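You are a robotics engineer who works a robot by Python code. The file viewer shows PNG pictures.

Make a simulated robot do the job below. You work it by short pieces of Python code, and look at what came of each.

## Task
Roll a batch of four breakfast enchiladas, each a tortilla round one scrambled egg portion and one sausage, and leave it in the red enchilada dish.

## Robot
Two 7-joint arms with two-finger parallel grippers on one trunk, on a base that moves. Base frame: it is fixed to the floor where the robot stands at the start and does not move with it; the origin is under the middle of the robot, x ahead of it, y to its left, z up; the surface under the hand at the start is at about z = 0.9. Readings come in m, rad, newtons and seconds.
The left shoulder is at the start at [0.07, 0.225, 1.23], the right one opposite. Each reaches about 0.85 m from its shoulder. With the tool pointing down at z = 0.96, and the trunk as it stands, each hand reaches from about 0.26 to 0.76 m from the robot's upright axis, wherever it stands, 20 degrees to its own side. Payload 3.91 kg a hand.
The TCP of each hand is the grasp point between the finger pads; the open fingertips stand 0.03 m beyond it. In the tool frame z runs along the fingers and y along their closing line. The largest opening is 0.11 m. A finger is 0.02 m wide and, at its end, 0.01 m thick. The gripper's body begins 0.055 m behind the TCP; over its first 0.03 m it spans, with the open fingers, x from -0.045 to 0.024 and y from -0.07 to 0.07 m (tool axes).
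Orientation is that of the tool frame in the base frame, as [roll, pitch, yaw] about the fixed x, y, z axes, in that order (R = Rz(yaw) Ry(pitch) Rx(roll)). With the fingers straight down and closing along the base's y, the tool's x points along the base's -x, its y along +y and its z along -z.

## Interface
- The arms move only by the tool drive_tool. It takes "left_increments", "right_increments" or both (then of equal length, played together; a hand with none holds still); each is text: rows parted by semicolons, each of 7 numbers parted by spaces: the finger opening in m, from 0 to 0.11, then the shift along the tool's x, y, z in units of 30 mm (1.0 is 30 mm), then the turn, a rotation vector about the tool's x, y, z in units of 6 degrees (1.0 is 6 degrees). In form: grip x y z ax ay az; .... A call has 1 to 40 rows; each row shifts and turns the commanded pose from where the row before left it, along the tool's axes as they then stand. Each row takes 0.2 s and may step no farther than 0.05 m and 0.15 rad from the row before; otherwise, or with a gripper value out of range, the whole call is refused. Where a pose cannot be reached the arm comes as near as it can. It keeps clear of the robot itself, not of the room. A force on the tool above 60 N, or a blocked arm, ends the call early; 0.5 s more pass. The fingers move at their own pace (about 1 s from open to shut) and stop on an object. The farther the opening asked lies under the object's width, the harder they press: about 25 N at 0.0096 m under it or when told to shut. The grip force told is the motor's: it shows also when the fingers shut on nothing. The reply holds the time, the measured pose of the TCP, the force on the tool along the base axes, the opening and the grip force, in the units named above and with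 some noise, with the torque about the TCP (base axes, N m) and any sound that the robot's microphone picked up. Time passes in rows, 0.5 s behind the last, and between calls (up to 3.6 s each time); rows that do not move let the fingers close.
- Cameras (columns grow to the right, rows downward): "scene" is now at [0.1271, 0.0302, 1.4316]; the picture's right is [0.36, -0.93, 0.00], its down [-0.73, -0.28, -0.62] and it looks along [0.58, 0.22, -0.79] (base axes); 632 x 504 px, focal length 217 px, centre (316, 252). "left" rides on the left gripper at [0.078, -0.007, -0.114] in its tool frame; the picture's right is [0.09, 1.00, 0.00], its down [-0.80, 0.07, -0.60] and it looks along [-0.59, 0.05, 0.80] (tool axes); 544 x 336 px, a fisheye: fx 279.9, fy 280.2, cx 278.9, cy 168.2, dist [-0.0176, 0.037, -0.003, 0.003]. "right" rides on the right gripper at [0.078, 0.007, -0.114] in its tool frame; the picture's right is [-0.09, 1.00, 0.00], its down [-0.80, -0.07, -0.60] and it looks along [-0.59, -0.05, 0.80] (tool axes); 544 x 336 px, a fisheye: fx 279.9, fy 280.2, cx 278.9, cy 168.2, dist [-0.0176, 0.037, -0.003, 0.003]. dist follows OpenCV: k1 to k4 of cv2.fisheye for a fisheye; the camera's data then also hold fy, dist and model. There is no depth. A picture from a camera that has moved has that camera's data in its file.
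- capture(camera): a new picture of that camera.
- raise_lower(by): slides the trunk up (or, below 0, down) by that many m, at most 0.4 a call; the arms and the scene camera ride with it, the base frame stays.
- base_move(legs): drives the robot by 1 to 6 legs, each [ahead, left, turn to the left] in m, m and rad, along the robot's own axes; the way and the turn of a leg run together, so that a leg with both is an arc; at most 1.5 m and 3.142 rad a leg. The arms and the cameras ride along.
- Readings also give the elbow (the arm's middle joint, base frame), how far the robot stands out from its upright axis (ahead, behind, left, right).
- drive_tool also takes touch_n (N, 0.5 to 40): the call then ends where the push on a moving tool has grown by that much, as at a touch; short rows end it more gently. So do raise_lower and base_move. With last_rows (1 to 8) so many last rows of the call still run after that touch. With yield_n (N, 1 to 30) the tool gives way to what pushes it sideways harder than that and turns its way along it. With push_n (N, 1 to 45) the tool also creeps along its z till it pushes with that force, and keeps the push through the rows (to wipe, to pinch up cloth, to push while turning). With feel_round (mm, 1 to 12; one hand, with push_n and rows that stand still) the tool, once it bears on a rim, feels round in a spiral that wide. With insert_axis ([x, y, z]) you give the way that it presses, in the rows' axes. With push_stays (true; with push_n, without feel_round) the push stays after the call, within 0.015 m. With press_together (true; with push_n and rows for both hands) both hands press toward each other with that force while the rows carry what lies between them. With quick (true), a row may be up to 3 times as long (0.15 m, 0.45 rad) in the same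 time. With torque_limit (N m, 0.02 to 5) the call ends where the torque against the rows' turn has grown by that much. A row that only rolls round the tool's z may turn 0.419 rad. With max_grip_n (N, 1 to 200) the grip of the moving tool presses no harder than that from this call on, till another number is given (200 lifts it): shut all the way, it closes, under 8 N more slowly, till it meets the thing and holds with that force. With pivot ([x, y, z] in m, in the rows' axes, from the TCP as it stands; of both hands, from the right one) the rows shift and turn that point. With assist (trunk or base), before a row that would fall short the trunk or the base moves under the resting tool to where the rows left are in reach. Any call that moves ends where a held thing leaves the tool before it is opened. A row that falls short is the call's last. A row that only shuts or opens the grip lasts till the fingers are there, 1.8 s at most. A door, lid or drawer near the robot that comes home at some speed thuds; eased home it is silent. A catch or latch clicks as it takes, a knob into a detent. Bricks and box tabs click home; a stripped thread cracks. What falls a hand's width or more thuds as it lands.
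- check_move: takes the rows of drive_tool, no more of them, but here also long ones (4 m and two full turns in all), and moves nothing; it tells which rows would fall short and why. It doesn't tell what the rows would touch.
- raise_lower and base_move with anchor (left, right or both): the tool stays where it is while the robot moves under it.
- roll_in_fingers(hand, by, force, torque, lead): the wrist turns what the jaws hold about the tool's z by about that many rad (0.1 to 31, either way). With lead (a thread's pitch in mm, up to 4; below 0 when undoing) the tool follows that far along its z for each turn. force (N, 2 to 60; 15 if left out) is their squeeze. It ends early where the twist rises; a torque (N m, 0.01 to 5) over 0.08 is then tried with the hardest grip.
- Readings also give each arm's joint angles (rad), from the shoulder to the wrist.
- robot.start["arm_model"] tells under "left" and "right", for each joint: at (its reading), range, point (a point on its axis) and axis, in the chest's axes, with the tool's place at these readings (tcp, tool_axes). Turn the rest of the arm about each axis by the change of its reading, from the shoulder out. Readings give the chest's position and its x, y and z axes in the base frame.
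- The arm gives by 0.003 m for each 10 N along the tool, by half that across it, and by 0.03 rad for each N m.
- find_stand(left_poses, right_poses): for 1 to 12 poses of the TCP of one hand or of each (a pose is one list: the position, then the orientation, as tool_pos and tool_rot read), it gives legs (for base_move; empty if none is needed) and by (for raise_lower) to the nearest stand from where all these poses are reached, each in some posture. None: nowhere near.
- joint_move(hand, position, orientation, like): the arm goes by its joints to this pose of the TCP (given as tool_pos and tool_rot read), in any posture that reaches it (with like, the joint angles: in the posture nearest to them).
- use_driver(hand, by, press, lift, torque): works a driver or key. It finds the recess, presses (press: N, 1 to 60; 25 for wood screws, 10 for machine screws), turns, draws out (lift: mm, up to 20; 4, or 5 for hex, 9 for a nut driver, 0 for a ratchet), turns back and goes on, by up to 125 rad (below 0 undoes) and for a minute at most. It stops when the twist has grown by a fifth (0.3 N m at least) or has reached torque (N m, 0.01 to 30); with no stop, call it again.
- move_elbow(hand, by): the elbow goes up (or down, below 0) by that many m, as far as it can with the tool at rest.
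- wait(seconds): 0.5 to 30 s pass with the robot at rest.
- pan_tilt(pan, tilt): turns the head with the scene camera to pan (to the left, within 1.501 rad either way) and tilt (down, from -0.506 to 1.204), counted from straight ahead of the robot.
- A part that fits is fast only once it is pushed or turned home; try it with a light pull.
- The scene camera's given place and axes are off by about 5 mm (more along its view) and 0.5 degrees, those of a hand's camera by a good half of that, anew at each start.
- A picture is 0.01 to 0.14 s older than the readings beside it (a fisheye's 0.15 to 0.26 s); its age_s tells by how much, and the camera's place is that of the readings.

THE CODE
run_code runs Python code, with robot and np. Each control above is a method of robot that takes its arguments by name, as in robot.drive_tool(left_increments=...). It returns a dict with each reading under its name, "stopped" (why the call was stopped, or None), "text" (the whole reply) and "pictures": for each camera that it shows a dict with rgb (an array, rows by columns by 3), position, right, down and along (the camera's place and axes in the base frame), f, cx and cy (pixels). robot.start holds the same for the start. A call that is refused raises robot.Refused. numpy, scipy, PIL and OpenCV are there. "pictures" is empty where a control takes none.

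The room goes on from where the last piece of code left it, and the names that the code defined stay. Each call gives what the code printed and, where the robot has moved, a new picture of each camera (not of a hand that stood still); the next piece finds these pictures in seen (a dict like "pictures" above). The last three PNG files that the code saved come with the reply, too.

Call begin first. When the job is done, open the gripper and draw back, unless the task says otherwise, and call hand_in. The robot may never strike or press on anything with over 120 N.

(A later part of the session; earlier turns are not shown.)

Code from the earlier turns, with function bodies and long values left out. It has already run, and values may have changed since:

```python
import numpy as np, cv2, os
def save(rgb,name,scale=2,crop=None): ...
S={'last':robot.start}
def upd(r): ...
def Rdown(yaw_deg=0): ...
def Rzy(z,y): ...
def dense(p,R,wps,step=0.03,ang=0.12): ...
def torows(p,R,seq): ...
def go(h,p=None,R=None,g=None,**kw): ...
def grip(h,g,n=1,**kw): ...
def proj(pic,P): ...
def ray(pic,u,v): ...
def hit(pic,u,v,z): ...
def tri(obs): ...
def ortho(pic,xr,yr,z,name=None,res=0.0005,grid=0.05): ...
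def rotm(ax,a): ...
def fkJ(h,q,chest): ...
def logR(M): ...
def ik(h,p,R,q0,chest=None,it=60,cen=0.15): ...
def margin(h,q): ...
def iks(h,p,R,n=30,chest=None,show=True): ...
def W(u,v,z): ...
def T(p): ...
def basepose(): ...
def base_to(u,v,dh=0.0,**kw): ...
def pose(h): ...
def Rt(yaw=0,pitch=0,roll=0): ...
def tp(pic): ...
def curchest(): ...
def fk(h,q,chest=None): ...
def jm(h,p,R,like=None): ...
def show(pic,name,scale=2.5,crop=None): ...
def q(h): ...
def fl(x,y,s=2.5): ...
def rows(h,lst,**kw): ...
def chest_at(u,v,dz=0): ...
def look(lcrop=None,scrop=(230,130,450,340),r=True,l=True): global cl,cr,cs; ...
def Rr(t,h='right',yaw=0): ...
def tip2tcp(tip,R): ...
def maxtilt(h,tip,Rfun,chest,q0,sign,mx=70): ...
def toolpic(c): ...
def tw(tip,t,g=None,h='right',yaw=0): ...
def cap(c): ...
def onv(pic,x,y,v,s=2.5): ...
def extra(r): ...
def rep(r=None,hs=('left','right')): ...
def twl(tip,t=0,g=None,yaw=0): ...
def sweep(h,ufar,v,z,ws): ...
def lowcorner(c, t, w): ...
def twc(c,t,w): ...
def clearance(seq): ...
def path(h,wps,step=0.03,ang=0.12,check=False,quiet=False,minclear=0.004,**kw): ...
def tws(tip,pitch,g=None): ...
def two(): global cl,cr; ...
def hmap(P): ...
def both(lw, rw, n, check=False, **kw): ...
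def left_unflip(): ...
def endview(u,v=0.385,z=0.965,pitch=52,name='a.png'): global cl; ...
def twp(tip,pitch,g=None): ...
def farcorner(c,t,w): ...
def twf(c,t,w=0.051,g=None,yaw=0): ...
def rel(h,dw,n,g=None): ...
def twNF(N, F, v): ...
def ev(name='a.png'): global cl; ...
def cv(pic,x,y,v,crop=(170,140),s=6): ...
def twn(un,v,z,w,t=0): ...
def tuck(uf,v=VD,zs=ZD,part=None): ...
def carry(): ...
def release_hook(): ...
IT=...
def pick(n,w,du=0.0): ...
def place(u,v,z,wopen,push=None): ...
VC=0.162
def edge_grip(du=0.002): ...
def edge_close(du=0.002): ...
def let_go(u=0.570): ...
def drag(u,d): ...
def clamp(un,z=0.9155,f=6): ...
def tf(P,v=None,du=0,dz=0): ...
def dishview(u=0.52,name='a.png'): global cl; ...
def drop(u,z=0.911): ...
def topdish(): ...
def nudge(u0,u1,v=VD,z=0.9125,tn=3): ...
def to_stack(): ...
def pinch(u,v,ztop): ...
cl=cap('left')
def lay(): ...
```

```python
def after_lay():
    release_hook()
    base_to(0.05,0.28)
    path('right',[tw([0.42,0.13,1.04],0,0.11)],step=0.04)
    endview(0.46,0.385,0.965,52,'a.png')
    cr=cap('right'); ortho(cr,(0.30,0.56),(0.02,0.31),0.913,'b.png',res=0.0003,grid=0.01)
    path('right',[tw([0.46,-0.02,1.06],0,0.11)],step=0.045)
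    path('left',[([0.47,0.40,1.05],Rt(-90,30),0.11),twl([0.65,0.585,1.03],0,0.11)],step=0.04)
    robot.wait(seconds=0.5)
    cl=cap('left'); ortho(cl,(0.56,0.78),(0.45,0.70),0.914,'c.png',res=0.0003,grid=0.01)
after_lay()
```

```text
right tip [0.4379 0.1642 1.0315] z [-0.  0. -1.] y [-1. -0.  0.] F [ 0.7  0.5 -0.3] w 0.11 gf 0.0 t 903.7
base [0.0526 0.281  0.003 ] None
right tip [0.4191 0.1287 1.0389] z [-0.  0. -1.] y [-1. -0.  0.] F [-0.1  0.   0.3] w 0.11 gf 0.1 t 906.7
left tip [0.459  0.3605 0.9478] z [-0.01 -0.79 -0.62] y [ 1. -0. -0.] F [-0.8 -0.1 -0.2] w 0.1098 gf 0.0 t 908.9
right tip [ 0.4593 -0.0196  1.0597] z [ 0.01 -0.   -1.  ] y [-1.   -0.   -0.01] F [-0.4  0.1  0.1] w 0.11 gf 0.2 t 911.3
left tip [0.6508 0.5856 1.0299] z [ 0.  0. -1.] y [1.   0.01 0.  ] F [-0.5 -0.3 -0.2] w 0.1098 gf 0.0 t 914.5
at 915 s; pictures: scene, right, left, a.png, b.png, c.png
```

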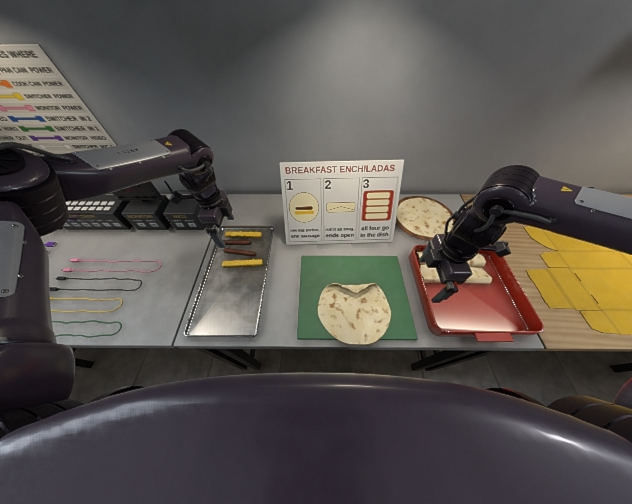

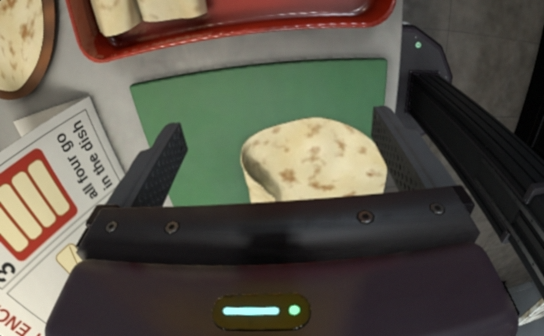

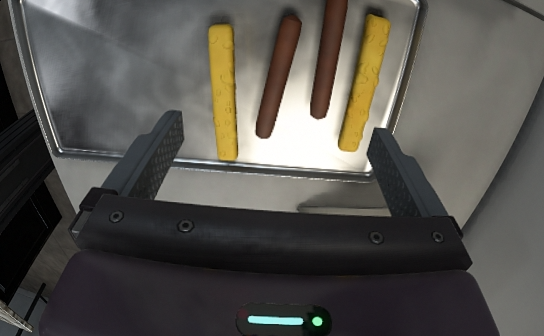

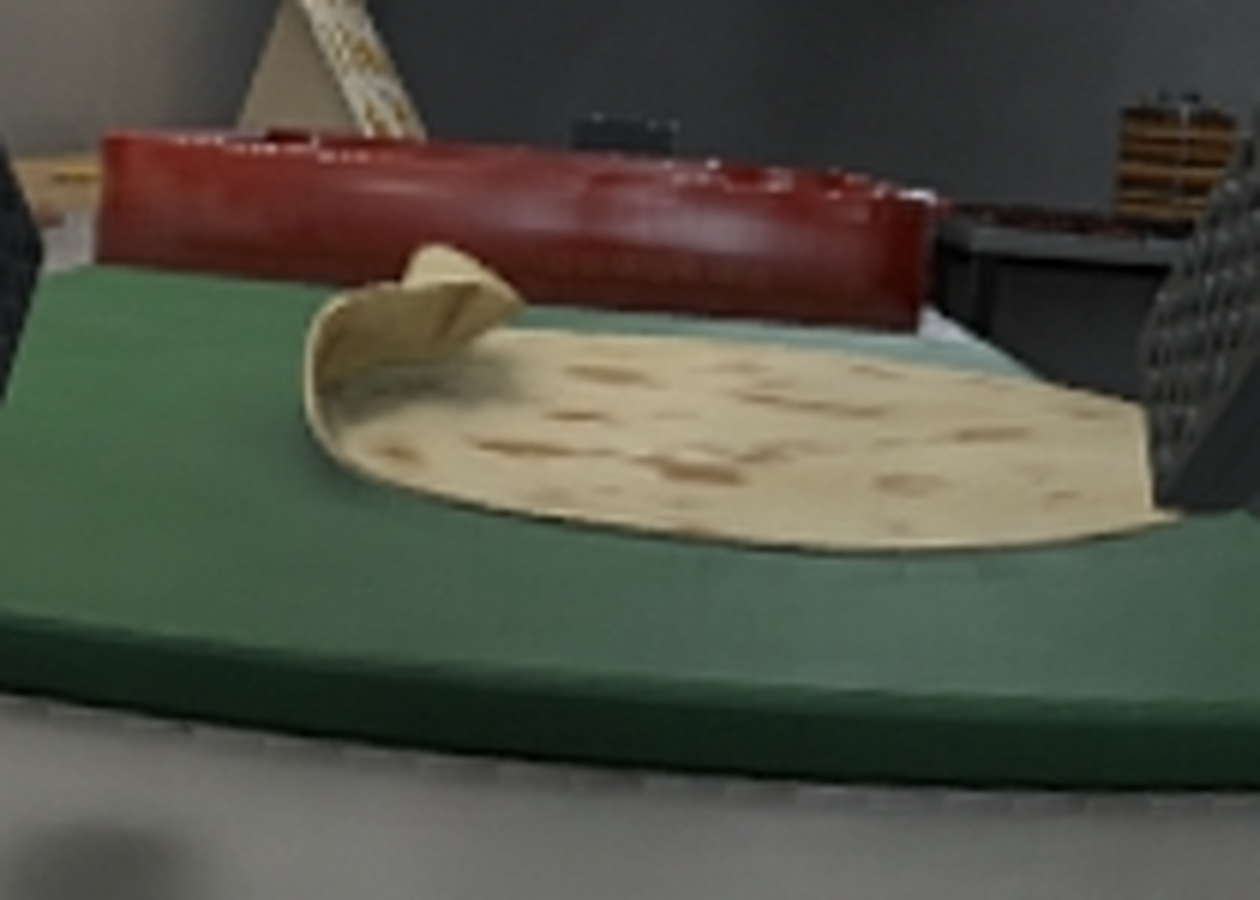

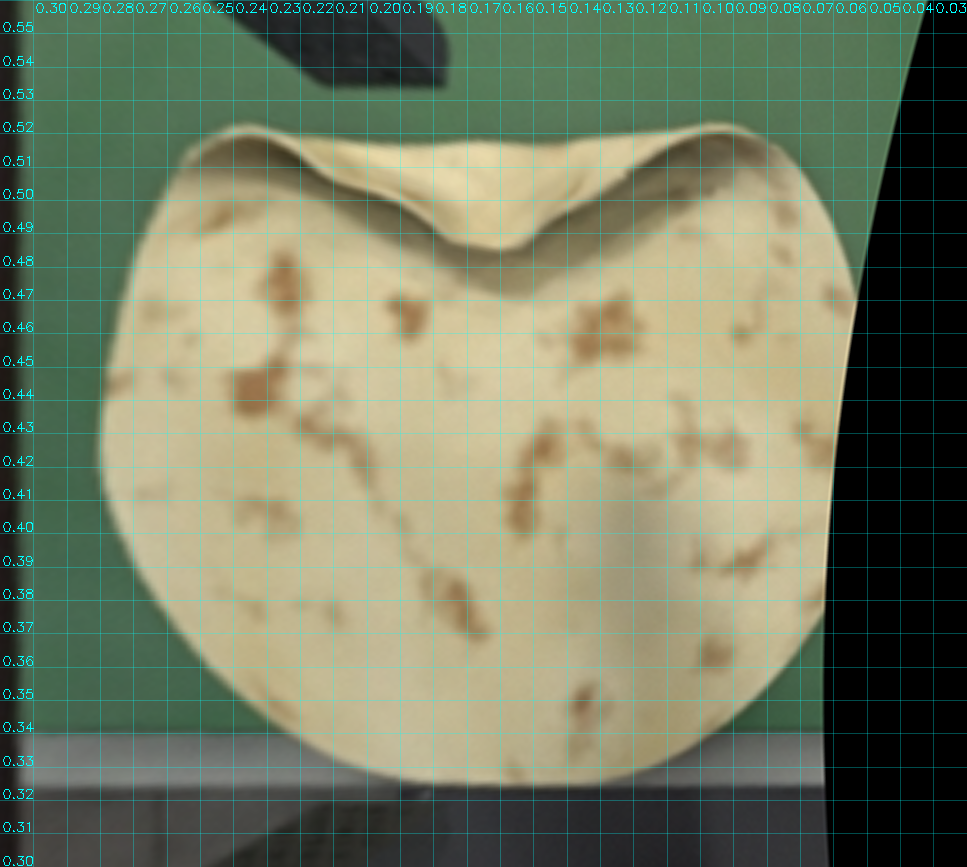

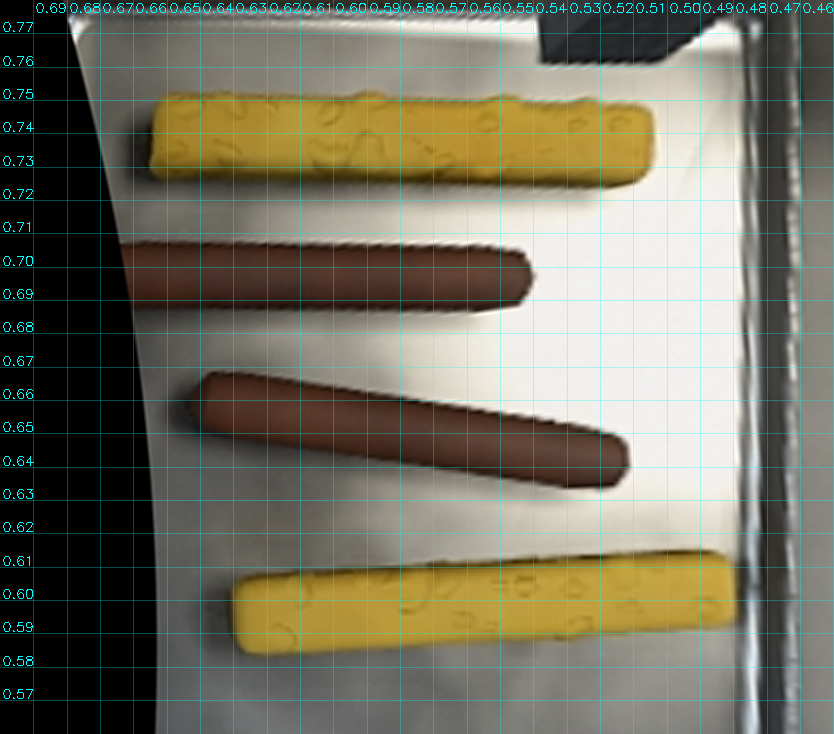

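```python
IT.update({'S3':(0.651,0.576,0.15),'E3':(0.5995,0.5545,-0.06),'S4':(0.697,0.605,0.01),'E4':(0.7375,0.579,0.02)})
def pick(n,w,du=0.0):
    u,v,s=IT[n]; yaw=-np.degrees(np.arctan(s)); u+=du
    path('left',[twl([u,v,0.99],0,w,yaw),twl([u,v,0.96],0,w,yaw)],step=0.03,max_grip_n=200)
    r=grip('left',w,1)
    assert abs(r['left_gripper_width']-w)<0.003
    path('left',[twl([u,v,0.935],0,w,yaw)],step=0.015)
    r=path('left',[twl([u,v,0.9070],0,w,yaw)],step=0.006,touch_n=3)
    z=pose('left')[0][2]-0.03
    assert z<0.9105, z
    r=grip('left',0.005,1,max_grip_n=4.5)
    z=pose('left')[0][2]-0.03
    r=path('left',[twl([u,v,0.975],0,0.005,yaw)],step=0.015)
    assert S['last']['left_gripper_width']>0.016 and S['last']['left_gripper_force']>2
    c=cap('left'); show(c,'a.png' if n[0]=='S' else 'b.png',1.5)
    return z-0.903
def fill(s,e):
    dz=pick(s,0.034); place(0.451,VC,0.9135+dz,0.028)
    dz=pick(e,0.038); place(0.411,VC,0.9140+dz,0.036,push=0.427)
    path('left',[twl([0.461,VC,0.98],0,0.11)],step=0.03,max_grip_n=200); grip('left',0.11,1)
    cl=cap('left'); ortho(cl,(0.30,0.56),(0.02,0.31),0.922,'c.png',res=0.0003,grid=0.01)
fill('S3','E3')
```

```text
left tip [0.6492 0.5768 0.9607] z [ 0.  0. -1.] y [ 0.99 -0.15  0.  ] F [ 0.1 -0.2  0. ] w 0.0344 gf 0.1 t 916.2
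left tip [0.6491 0.5769 0.9612] z [ 0.  0. -1.] y [ 0.99 -0.15  0.  ] F [ 0.  -0.   0.2] w 0.0344 gf 0.0 t 916.5
left tip [0.6506 0.5756 0.935 ] z [ 0.  0. -1.] y [ 0.99 -0.15  0.  ] F [-0.   0.3  0.1] w 0.0344 gf 0.1 t 917.4
left tip [0.6517 0.5757 0.9065] z [-0.  0. -1.] y [ 0.99 -0.14 -0.  ] F [-0.6 -0.1 -0.2] w 0.0344 gf 0.1 t 919.0
left tip [0.652  0.575  0.9069] z [ 0. -0. -1.] y [ 0.99 -0.14  0.  ] F [ 0.  -0.1 -0.1] w 0.0186 gf 4.6 t 921.4
left tip [0.6508 0.5769 0.9745] z [ 0. -0. -1.] y [ 0.99 -0.15  0.  ] F [ 0.4 -0.1 -0.5] w 0.0186 gf 5.2 t 922.8
left tip [0.4502 0.1629 0.9392] z [-0. -0. -1.] y [ 1.  0. -0.] F [-0.4  0.6 -0.4] w 0.0186 gf 5.5 t 928.0
left tip [0.4518 0.1625 0.9173] z [ 0.    0.01 -1.  ] y [ 1. -0.  0.] F [-0.1 -0.7 -0.7] w 0.0186 gf 5.1 t 929.4
left tip [0.4522 0.1627 0.917 ] z [-0.  0. -1.] y [ 1.  0. -0.] F [ 0.   0.1 -0.3] w 0.0279 gf 0.1 t 930.1
left tip [0.4507 0.1613 0.9809] z [-0.  0. -1.] y [ 1.  0. -0.] F [-0.6  0.2  0.8] w 0.0279 gf 0.0 t 932.2
left tip [0.6022 0.5541 0.9586] z [ 0.  0. -1.] y [1.   0.05 0.  ] F [-0.5  0.3 -0.3] w 0.038 gf 0.1 t 936.6
left tip [0.602  0.5541 0.9586] z [ 0.  0. -1.] y [1.   0.05 0.  ] F [ 0.2 -0.2 -0. ] w 0.038 gf 0.0 t 936.9
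left tip [0.5986 0.5544 0.9357] z [-0.01 -0.01 -1.  ] y [ 1.    0.07 -0.01] F [0.4 0.  0.1] w 0.038 gf 0.0 t 937.7
left tip [0.6007 0.554  0.9079] z [ 0.  0. -1.] y [1.   0.06 0.  ] F [-0.6  0.6  0.6] w 0.038 gf 0.1 t 939.3
left tip [0.601  0.554  0.9082] z [ 0.01  0.   -1.  ] y [1.   0.06 0.01] F [-0.   0.1  0.1] w 0.0264 gf 5.2 t 942.0
left tip [0.5999 0.5553 0.9734] z [-0. -0. -1.] y [ 1.    0.06 -0.  ] F [-0.4 -0.2 -1.7] w 0.0264 gf 5.0 t 943.5
left tip [0.4106 0.163  0.9412] z [-0.  0. -1.] y [ 1.  0. -0.] F [ 0.   0.  -0.1] w 0.0264 gf 5.5 t 948.7
left tip [0.4097 0.1626 0.9182] z [-0.  0. -1.] y [ 1.  0. -0.] F [ 0.2 -0.2 -1.3] w 0.0264 gf 5.1 t 949.9
left tip [0.4283 0.1615 0.9192] z [-0. -0. -1.] y [ 1.   -0.01 -0.  ] F [-0.5  0.6 -1.1] w 0.0264 gf 5.0 t 951.3
left tip [0.4282 0.1612 0.9194] z [-0. -0. -1.] y [ 1.   -0.01 -0.  ] F [-0.  -0.1 -0.2] w 0.0358 gf 0.0 t 952.0
left tip [0.4274 0.1629 0.9808] z [ 0. -0. -1.] y [1. 0. 0.] F [ 0.4  0.6 -0.2] w 0.0358 gf 0.0 t 953.6
left tip [0.4607 0.1607 0.9795] z [-0.  0. -1.] y [ 1.  0. -0.] F [-0.3  0.1  0.5] w 0.1102 gf 0.1 t 954.8
left tip [0.461  0.1606 0.9795] z [-0.  0. -1.] y [ 1.  0. -0.] F [ 0.9 -0.3 -0. ] w 0.1102 gf 0.2 t 955.0
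at 955 s; pictures: scene, left, a.png, b.png, c.png
```

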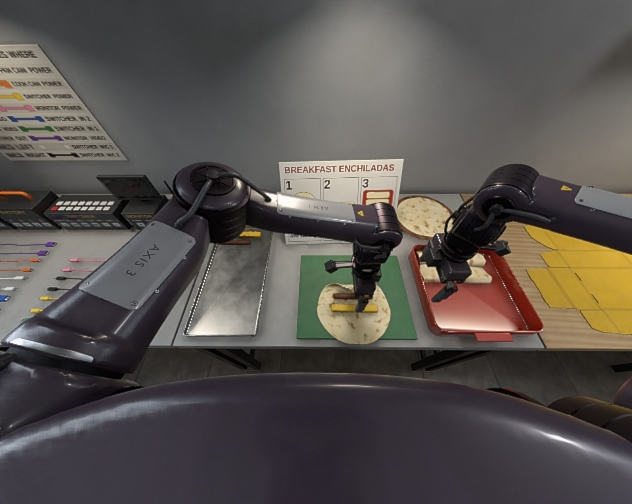

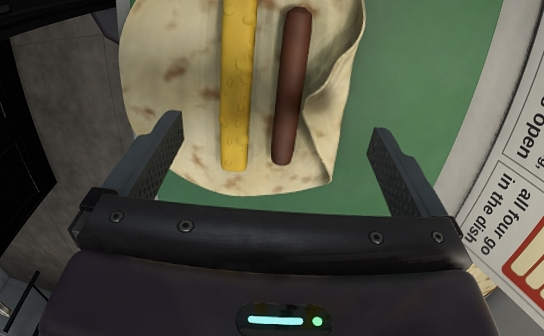

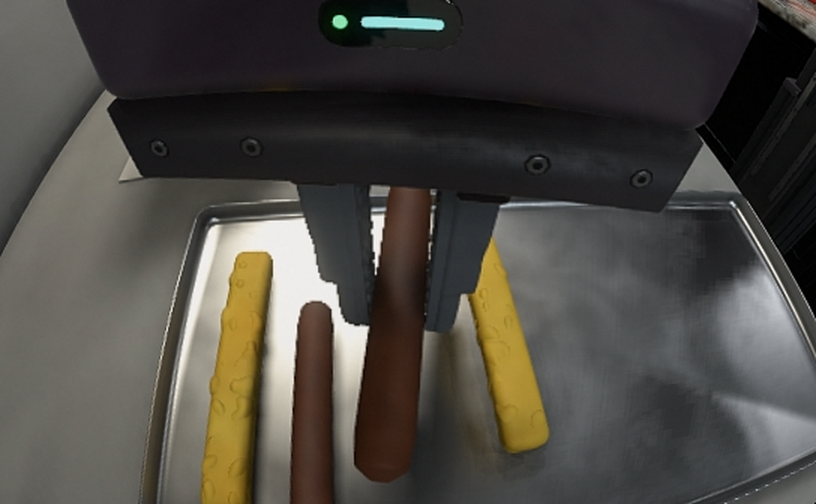

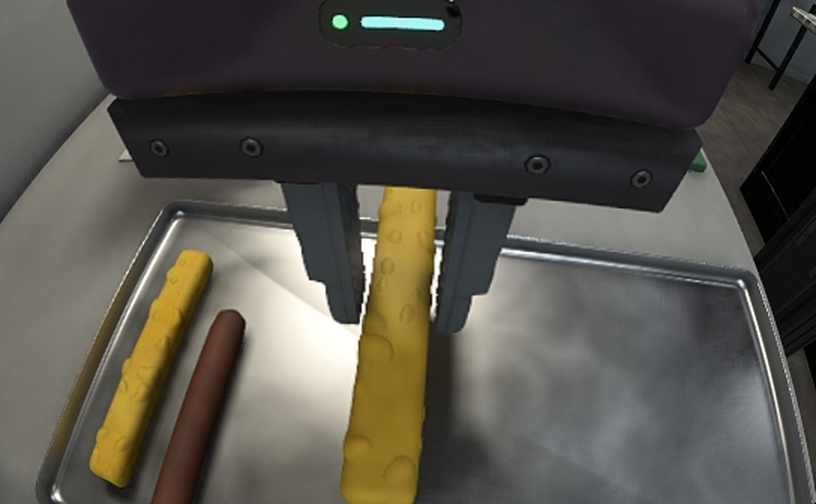

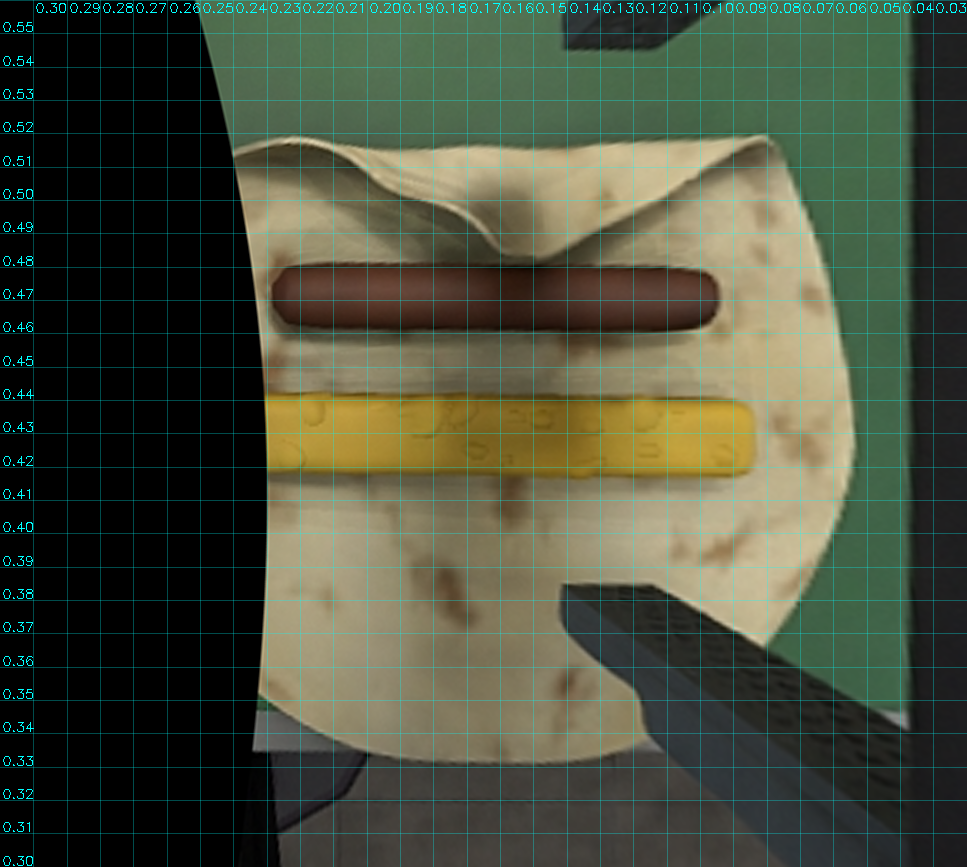

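```python
def sweep_in(UF=0.518):
    path('left',[([0.47,0.385,1.03],Rt(-90,35),0.11)],step=0.045)
    endview(0.47,0.385,0.965,52,'x.png')
    path('right',[tw([UF-0.055,VC,1.0],0,0.11),tw([UF-0.055,VC,0.94],0,0.11)],step=0.04,max_grip_n=20)
    path('right',[tw([UF-0.055,VC,0.917],0,0.11)],step=0.006)
    sweep('right',UF,VC,0.917,[0.104,0.098,0.092,0.086,0.08,0.075,0.07,0.066,0.062,0.062])
    robot.wait(seconds=0.5); ev('a.png')
    sweep('right',UF,VC,0.917,[0.058,0.058])
    robot.wait(seconds=0.5); ev('b.png'); cr=cap('right'); show(cr,'c.png',3.5,(130,110,480,336))
sweep_in()
```

```text
left tip [0.4714 0.3677 1.0054] z [-0.   -0.57 -0.82] y [ 1.   -0.01  0.  ] F [-0.3 -0.9  0. ] w 0.1102 gf 0.1 t 957.4
left tip [0.4683 0.363  0.9475] z [-0.   -0.79 -0.61] y [ 1.    0.   -0.01] F [ 0.1 -0.2  0.8] w 0.1102 gf 0.1 t 959.2
right tip [0.4632 0.163  0.9408] z [-0.  0. -1.] y [-1. -0.  0.] F [ 0.2  0.3 -0.2] w 0.11 gf 0.0 t 962.1
right tip [0.4633 0.1613 0.9168] z [-0.  0. -1.] y [-1. -0.  0.] F [-0.2 -0.2 -0.2] w 0.11 gf 0.1 t 963.4
right tip [0.4867 0.163  0.9174] z [ 0. -0. -1.] y [-1.    0.01 -0.  ] F [-0.3 -0.1 -0.4] w 0.0624 gf 0.4 t 965.4
right tip [0.49   0.1611 0.9175] z [ 0.    0.01 -1.  ] y [-1.  0. -0.] F [-0.2  0.1 -0.2] w 0.0577 gf 0.1 t 967.0
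at 968 s; pictures: scene, right, left, a.png, b.png, c.png
```

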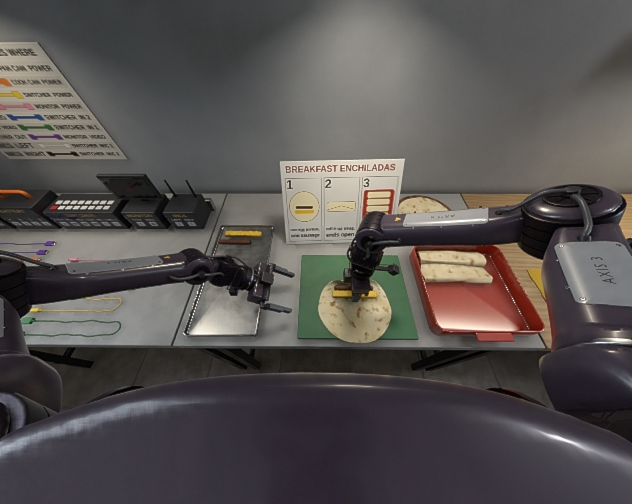

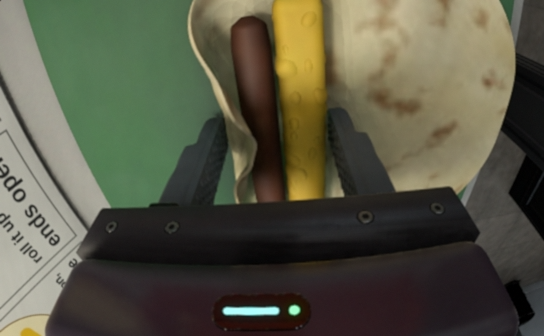

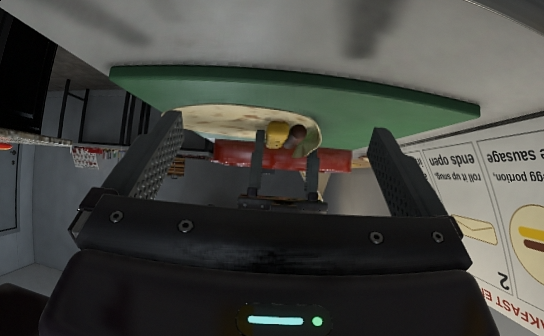

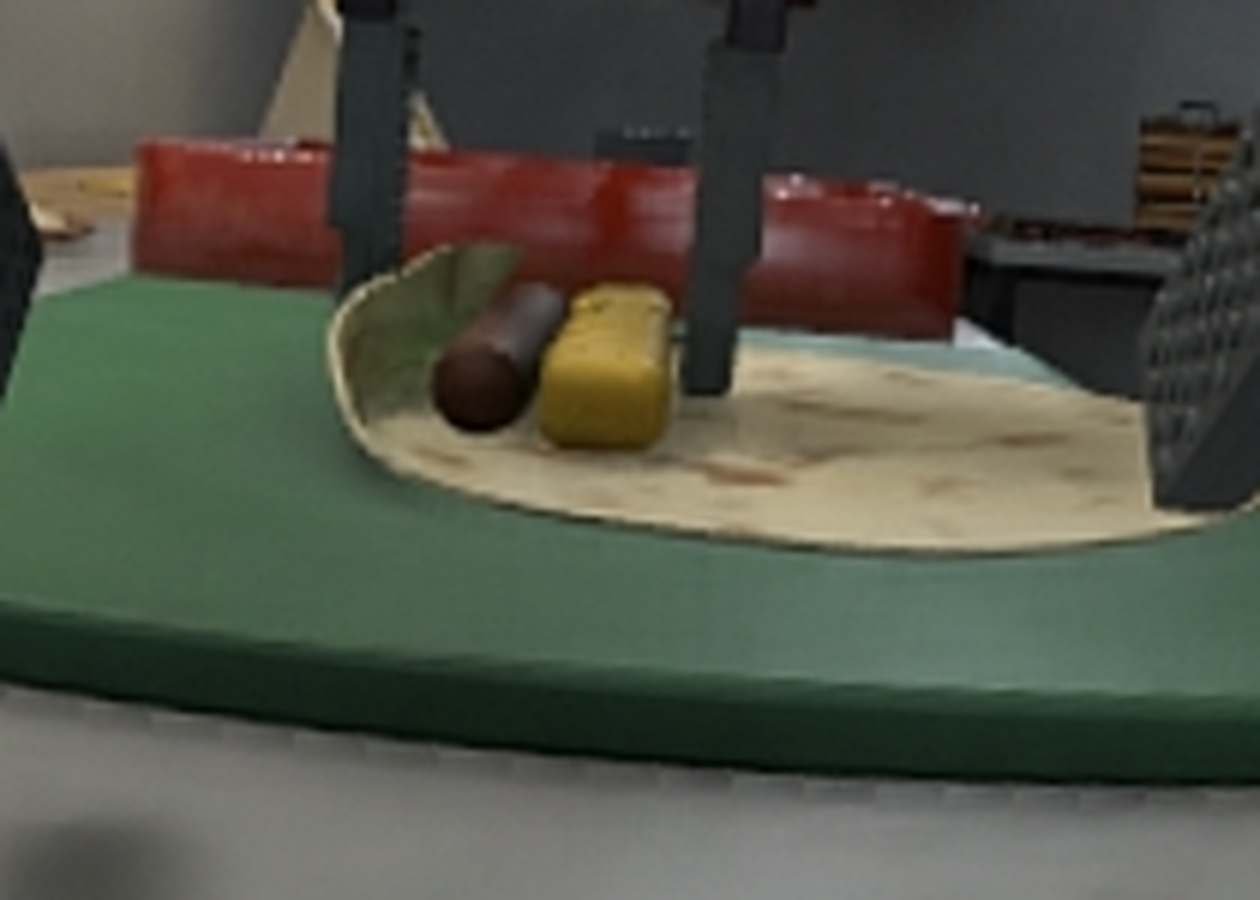

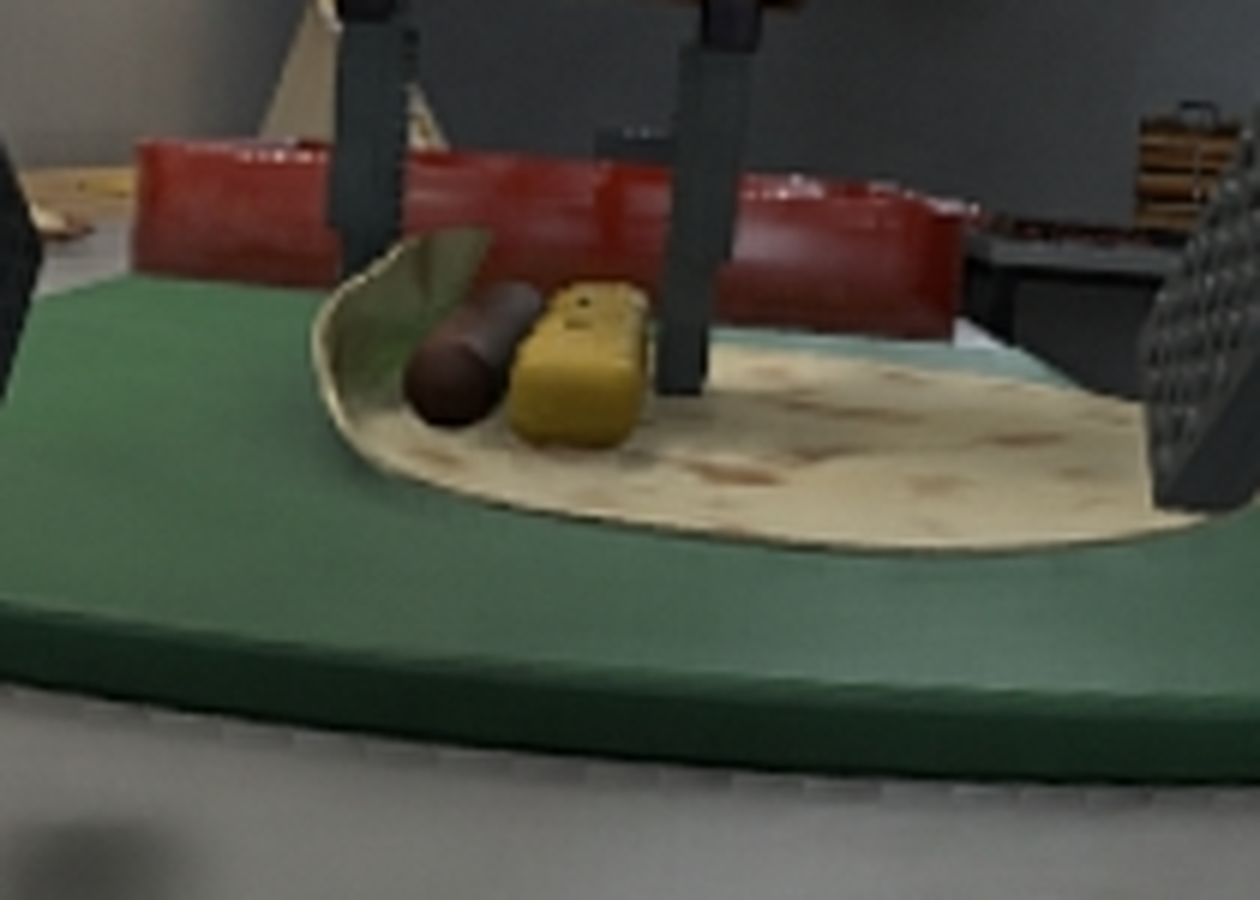

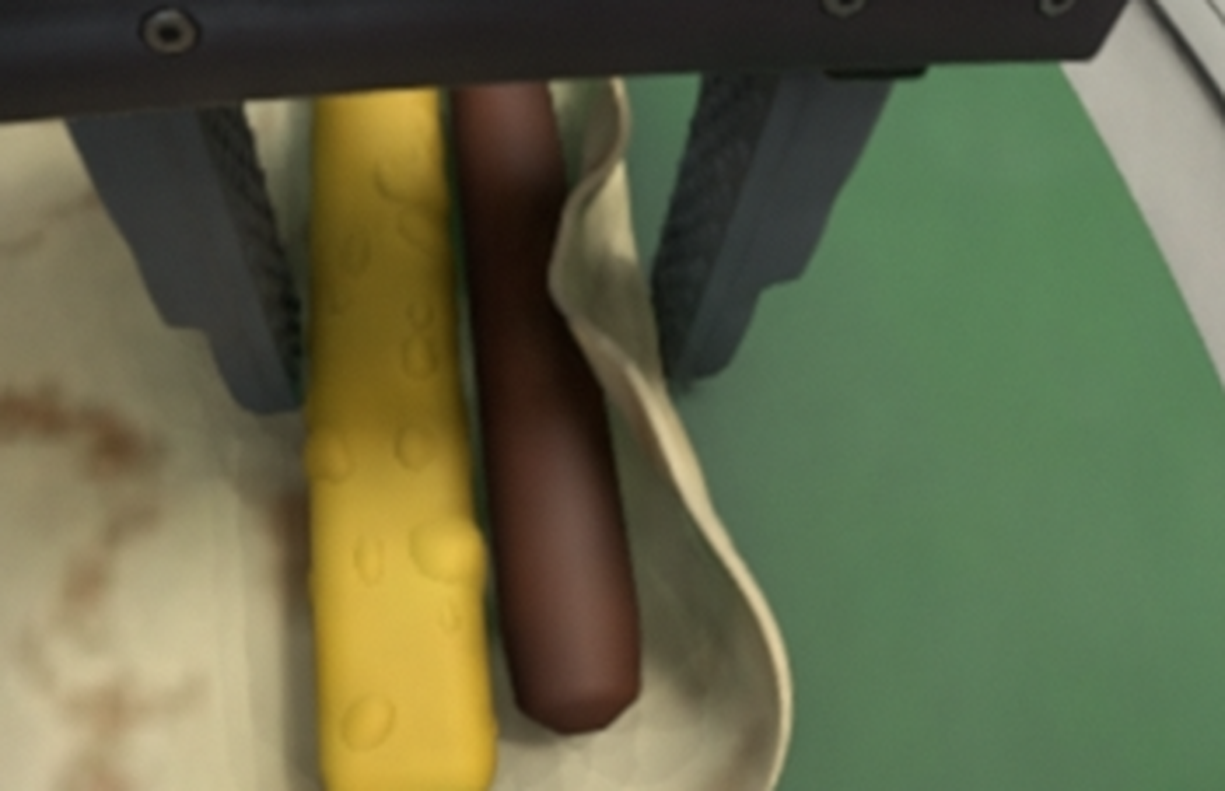

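```python
def pre_edge():
    path('right',[tw([0.488,VC,0.917],0,0.068),tw([0.488,VC,0.917],0,0.068),tw([0.488,VC,0.98],0,0.075),tw([0.42,VC-0.02,1.0],0,0.11)],step=0.015)
    base_to(-0.025,0.28)
    path('right',[tw([0.37,VC-0.02,0.99],0,0.11)],step=0.03)
    endview(0.44,0.385,0.965,52,'a.png')
    cr=cap('right'); ortho(cr,(0.29,0.55),(0.02,0.31),0.912,'c.png',res=0.0003,grid=0.01)
pre_edge()
```

```text
right tip [0.4196 0.1423 0.9995] z [ 0. -0. -1.] y [-1.  0. -0.] F [ 0.2 -0.4  0.6] w 0.1094 gf 0.0 t 971.0
base [-0.0252  0.2798  0.005 ] None
right tip [0.3727 0.1412 0.988 ] z [ 0. -0. -1.] y [-1.  0. -0.] F [0.2 0.9 0.2] w 0.1094 gf 0.0 t 973.6
left tip [0.4397 0.3602 0.945 ] z [ 0.   -0.79 -0.62] y [1. 0. 0.] F [ 0.4  0.  -0.5] w 0.1102 gf 0.1 t 975.2
at 976 s; pictures: scene, right, left, a.png, c.png
```

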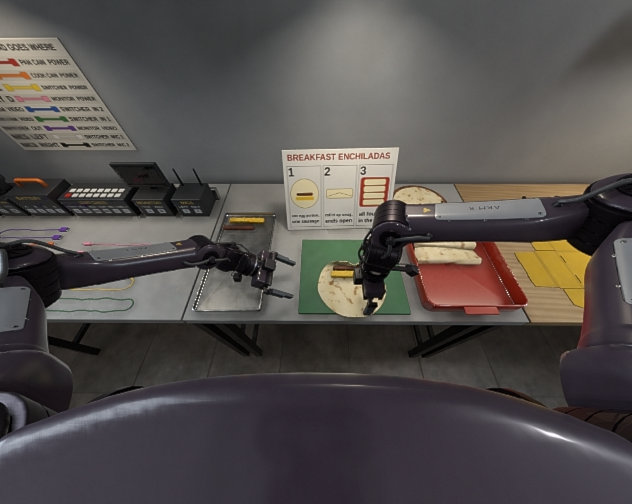

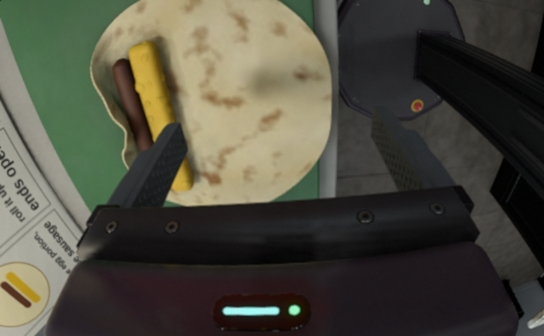

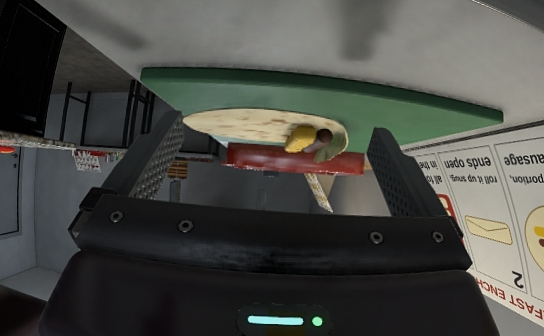

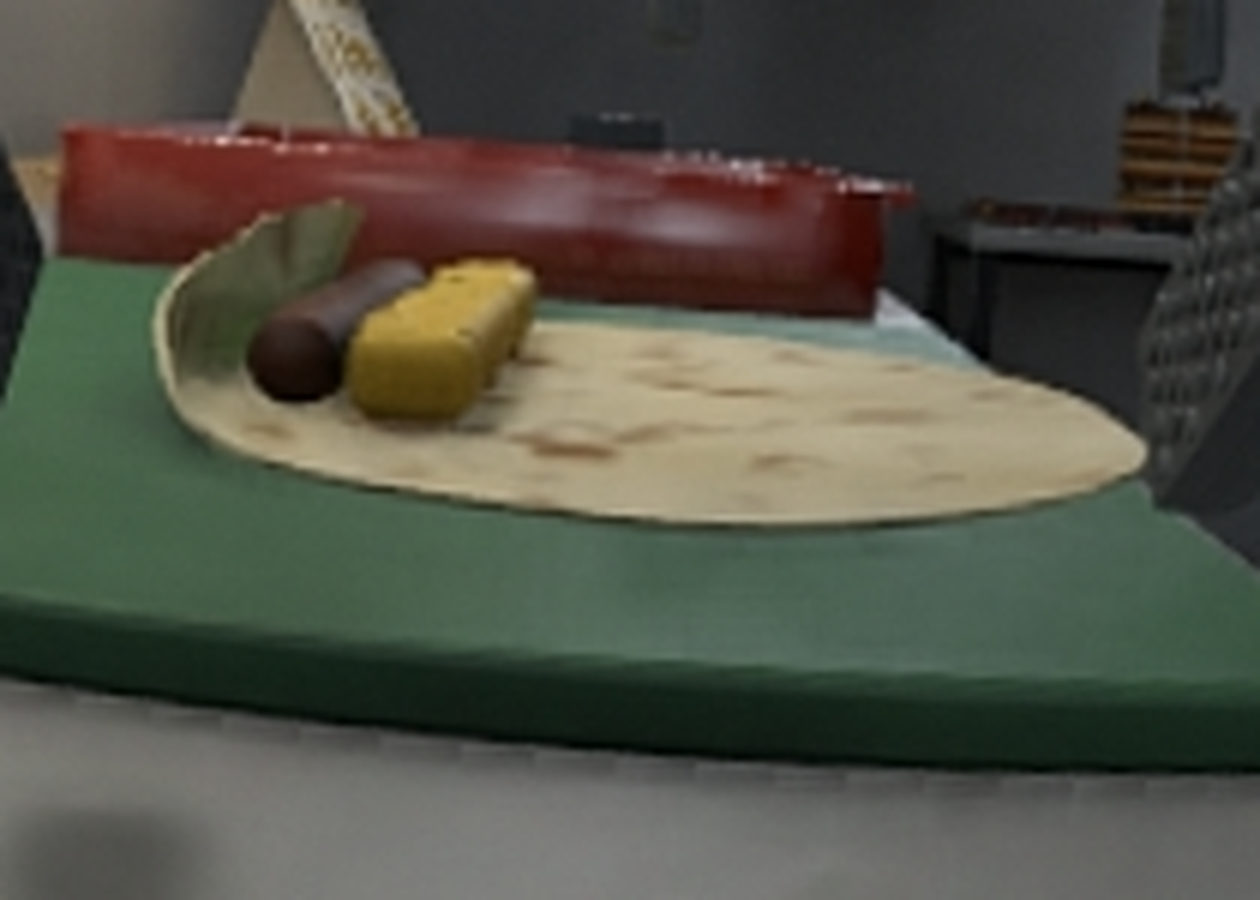

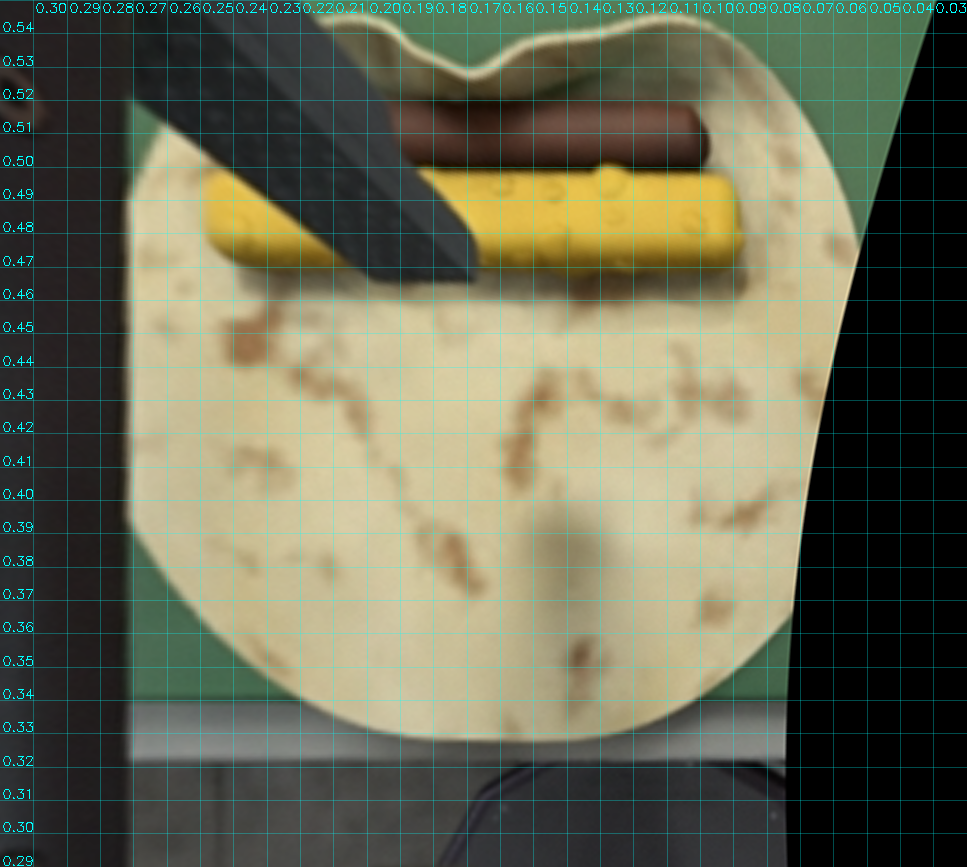

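```python
edge_grip(0.0055)
```

```text
right tip [0.312  0.1621 0.9528] z [ 0.7   0.01 -0.71] y [-0.71  0.   -0.7 ] F [ 0.4  0.3 -0.8] w 0.0218 gf 0.0 t 978.7
right tip [0.3123 0.1622 0.9529] z [ 0.7   0.01 -0.71] y [-0.71  0.   -0.7 ] F [ 0.5  0.4 -0.2] w 0.0218 gf 0.0 t 978.9
left tip [0.3706 0.3634 0.9469] z [-0.   -0.79 -0.61] y [ 1. -0. -0.] F [-0.1  0.2 -0.7] w 0.1102 gf 0.1 t 980.1
right tip [0.3173 0.1623 0.9159] z [ 0.71 -0.01 -0.71] y [-0.71  0.   -0.71] F [-0.7 -1.1 -1. ] w 0.0218 gf 0.1 t 982.1
right tip [0.3424 0.1622 0.9187] z [ 0.71  0.01 -0.7 ] y [-0.7  -0.   -0.71] F [-1.1  0.3  0.2] w 0.0218 gf 0.1 t 984.1
right tip [0.3548 0.1603 0.9326] z [ 0.73 -0.   -0.68] y [-0.68 -0.   -0.73] F [0.4 0.1 0.7] w 0.0218 gf 0.0 t 985.5
at 986 s; pictures: scene, right, left, a.png, b.png, c.png
```

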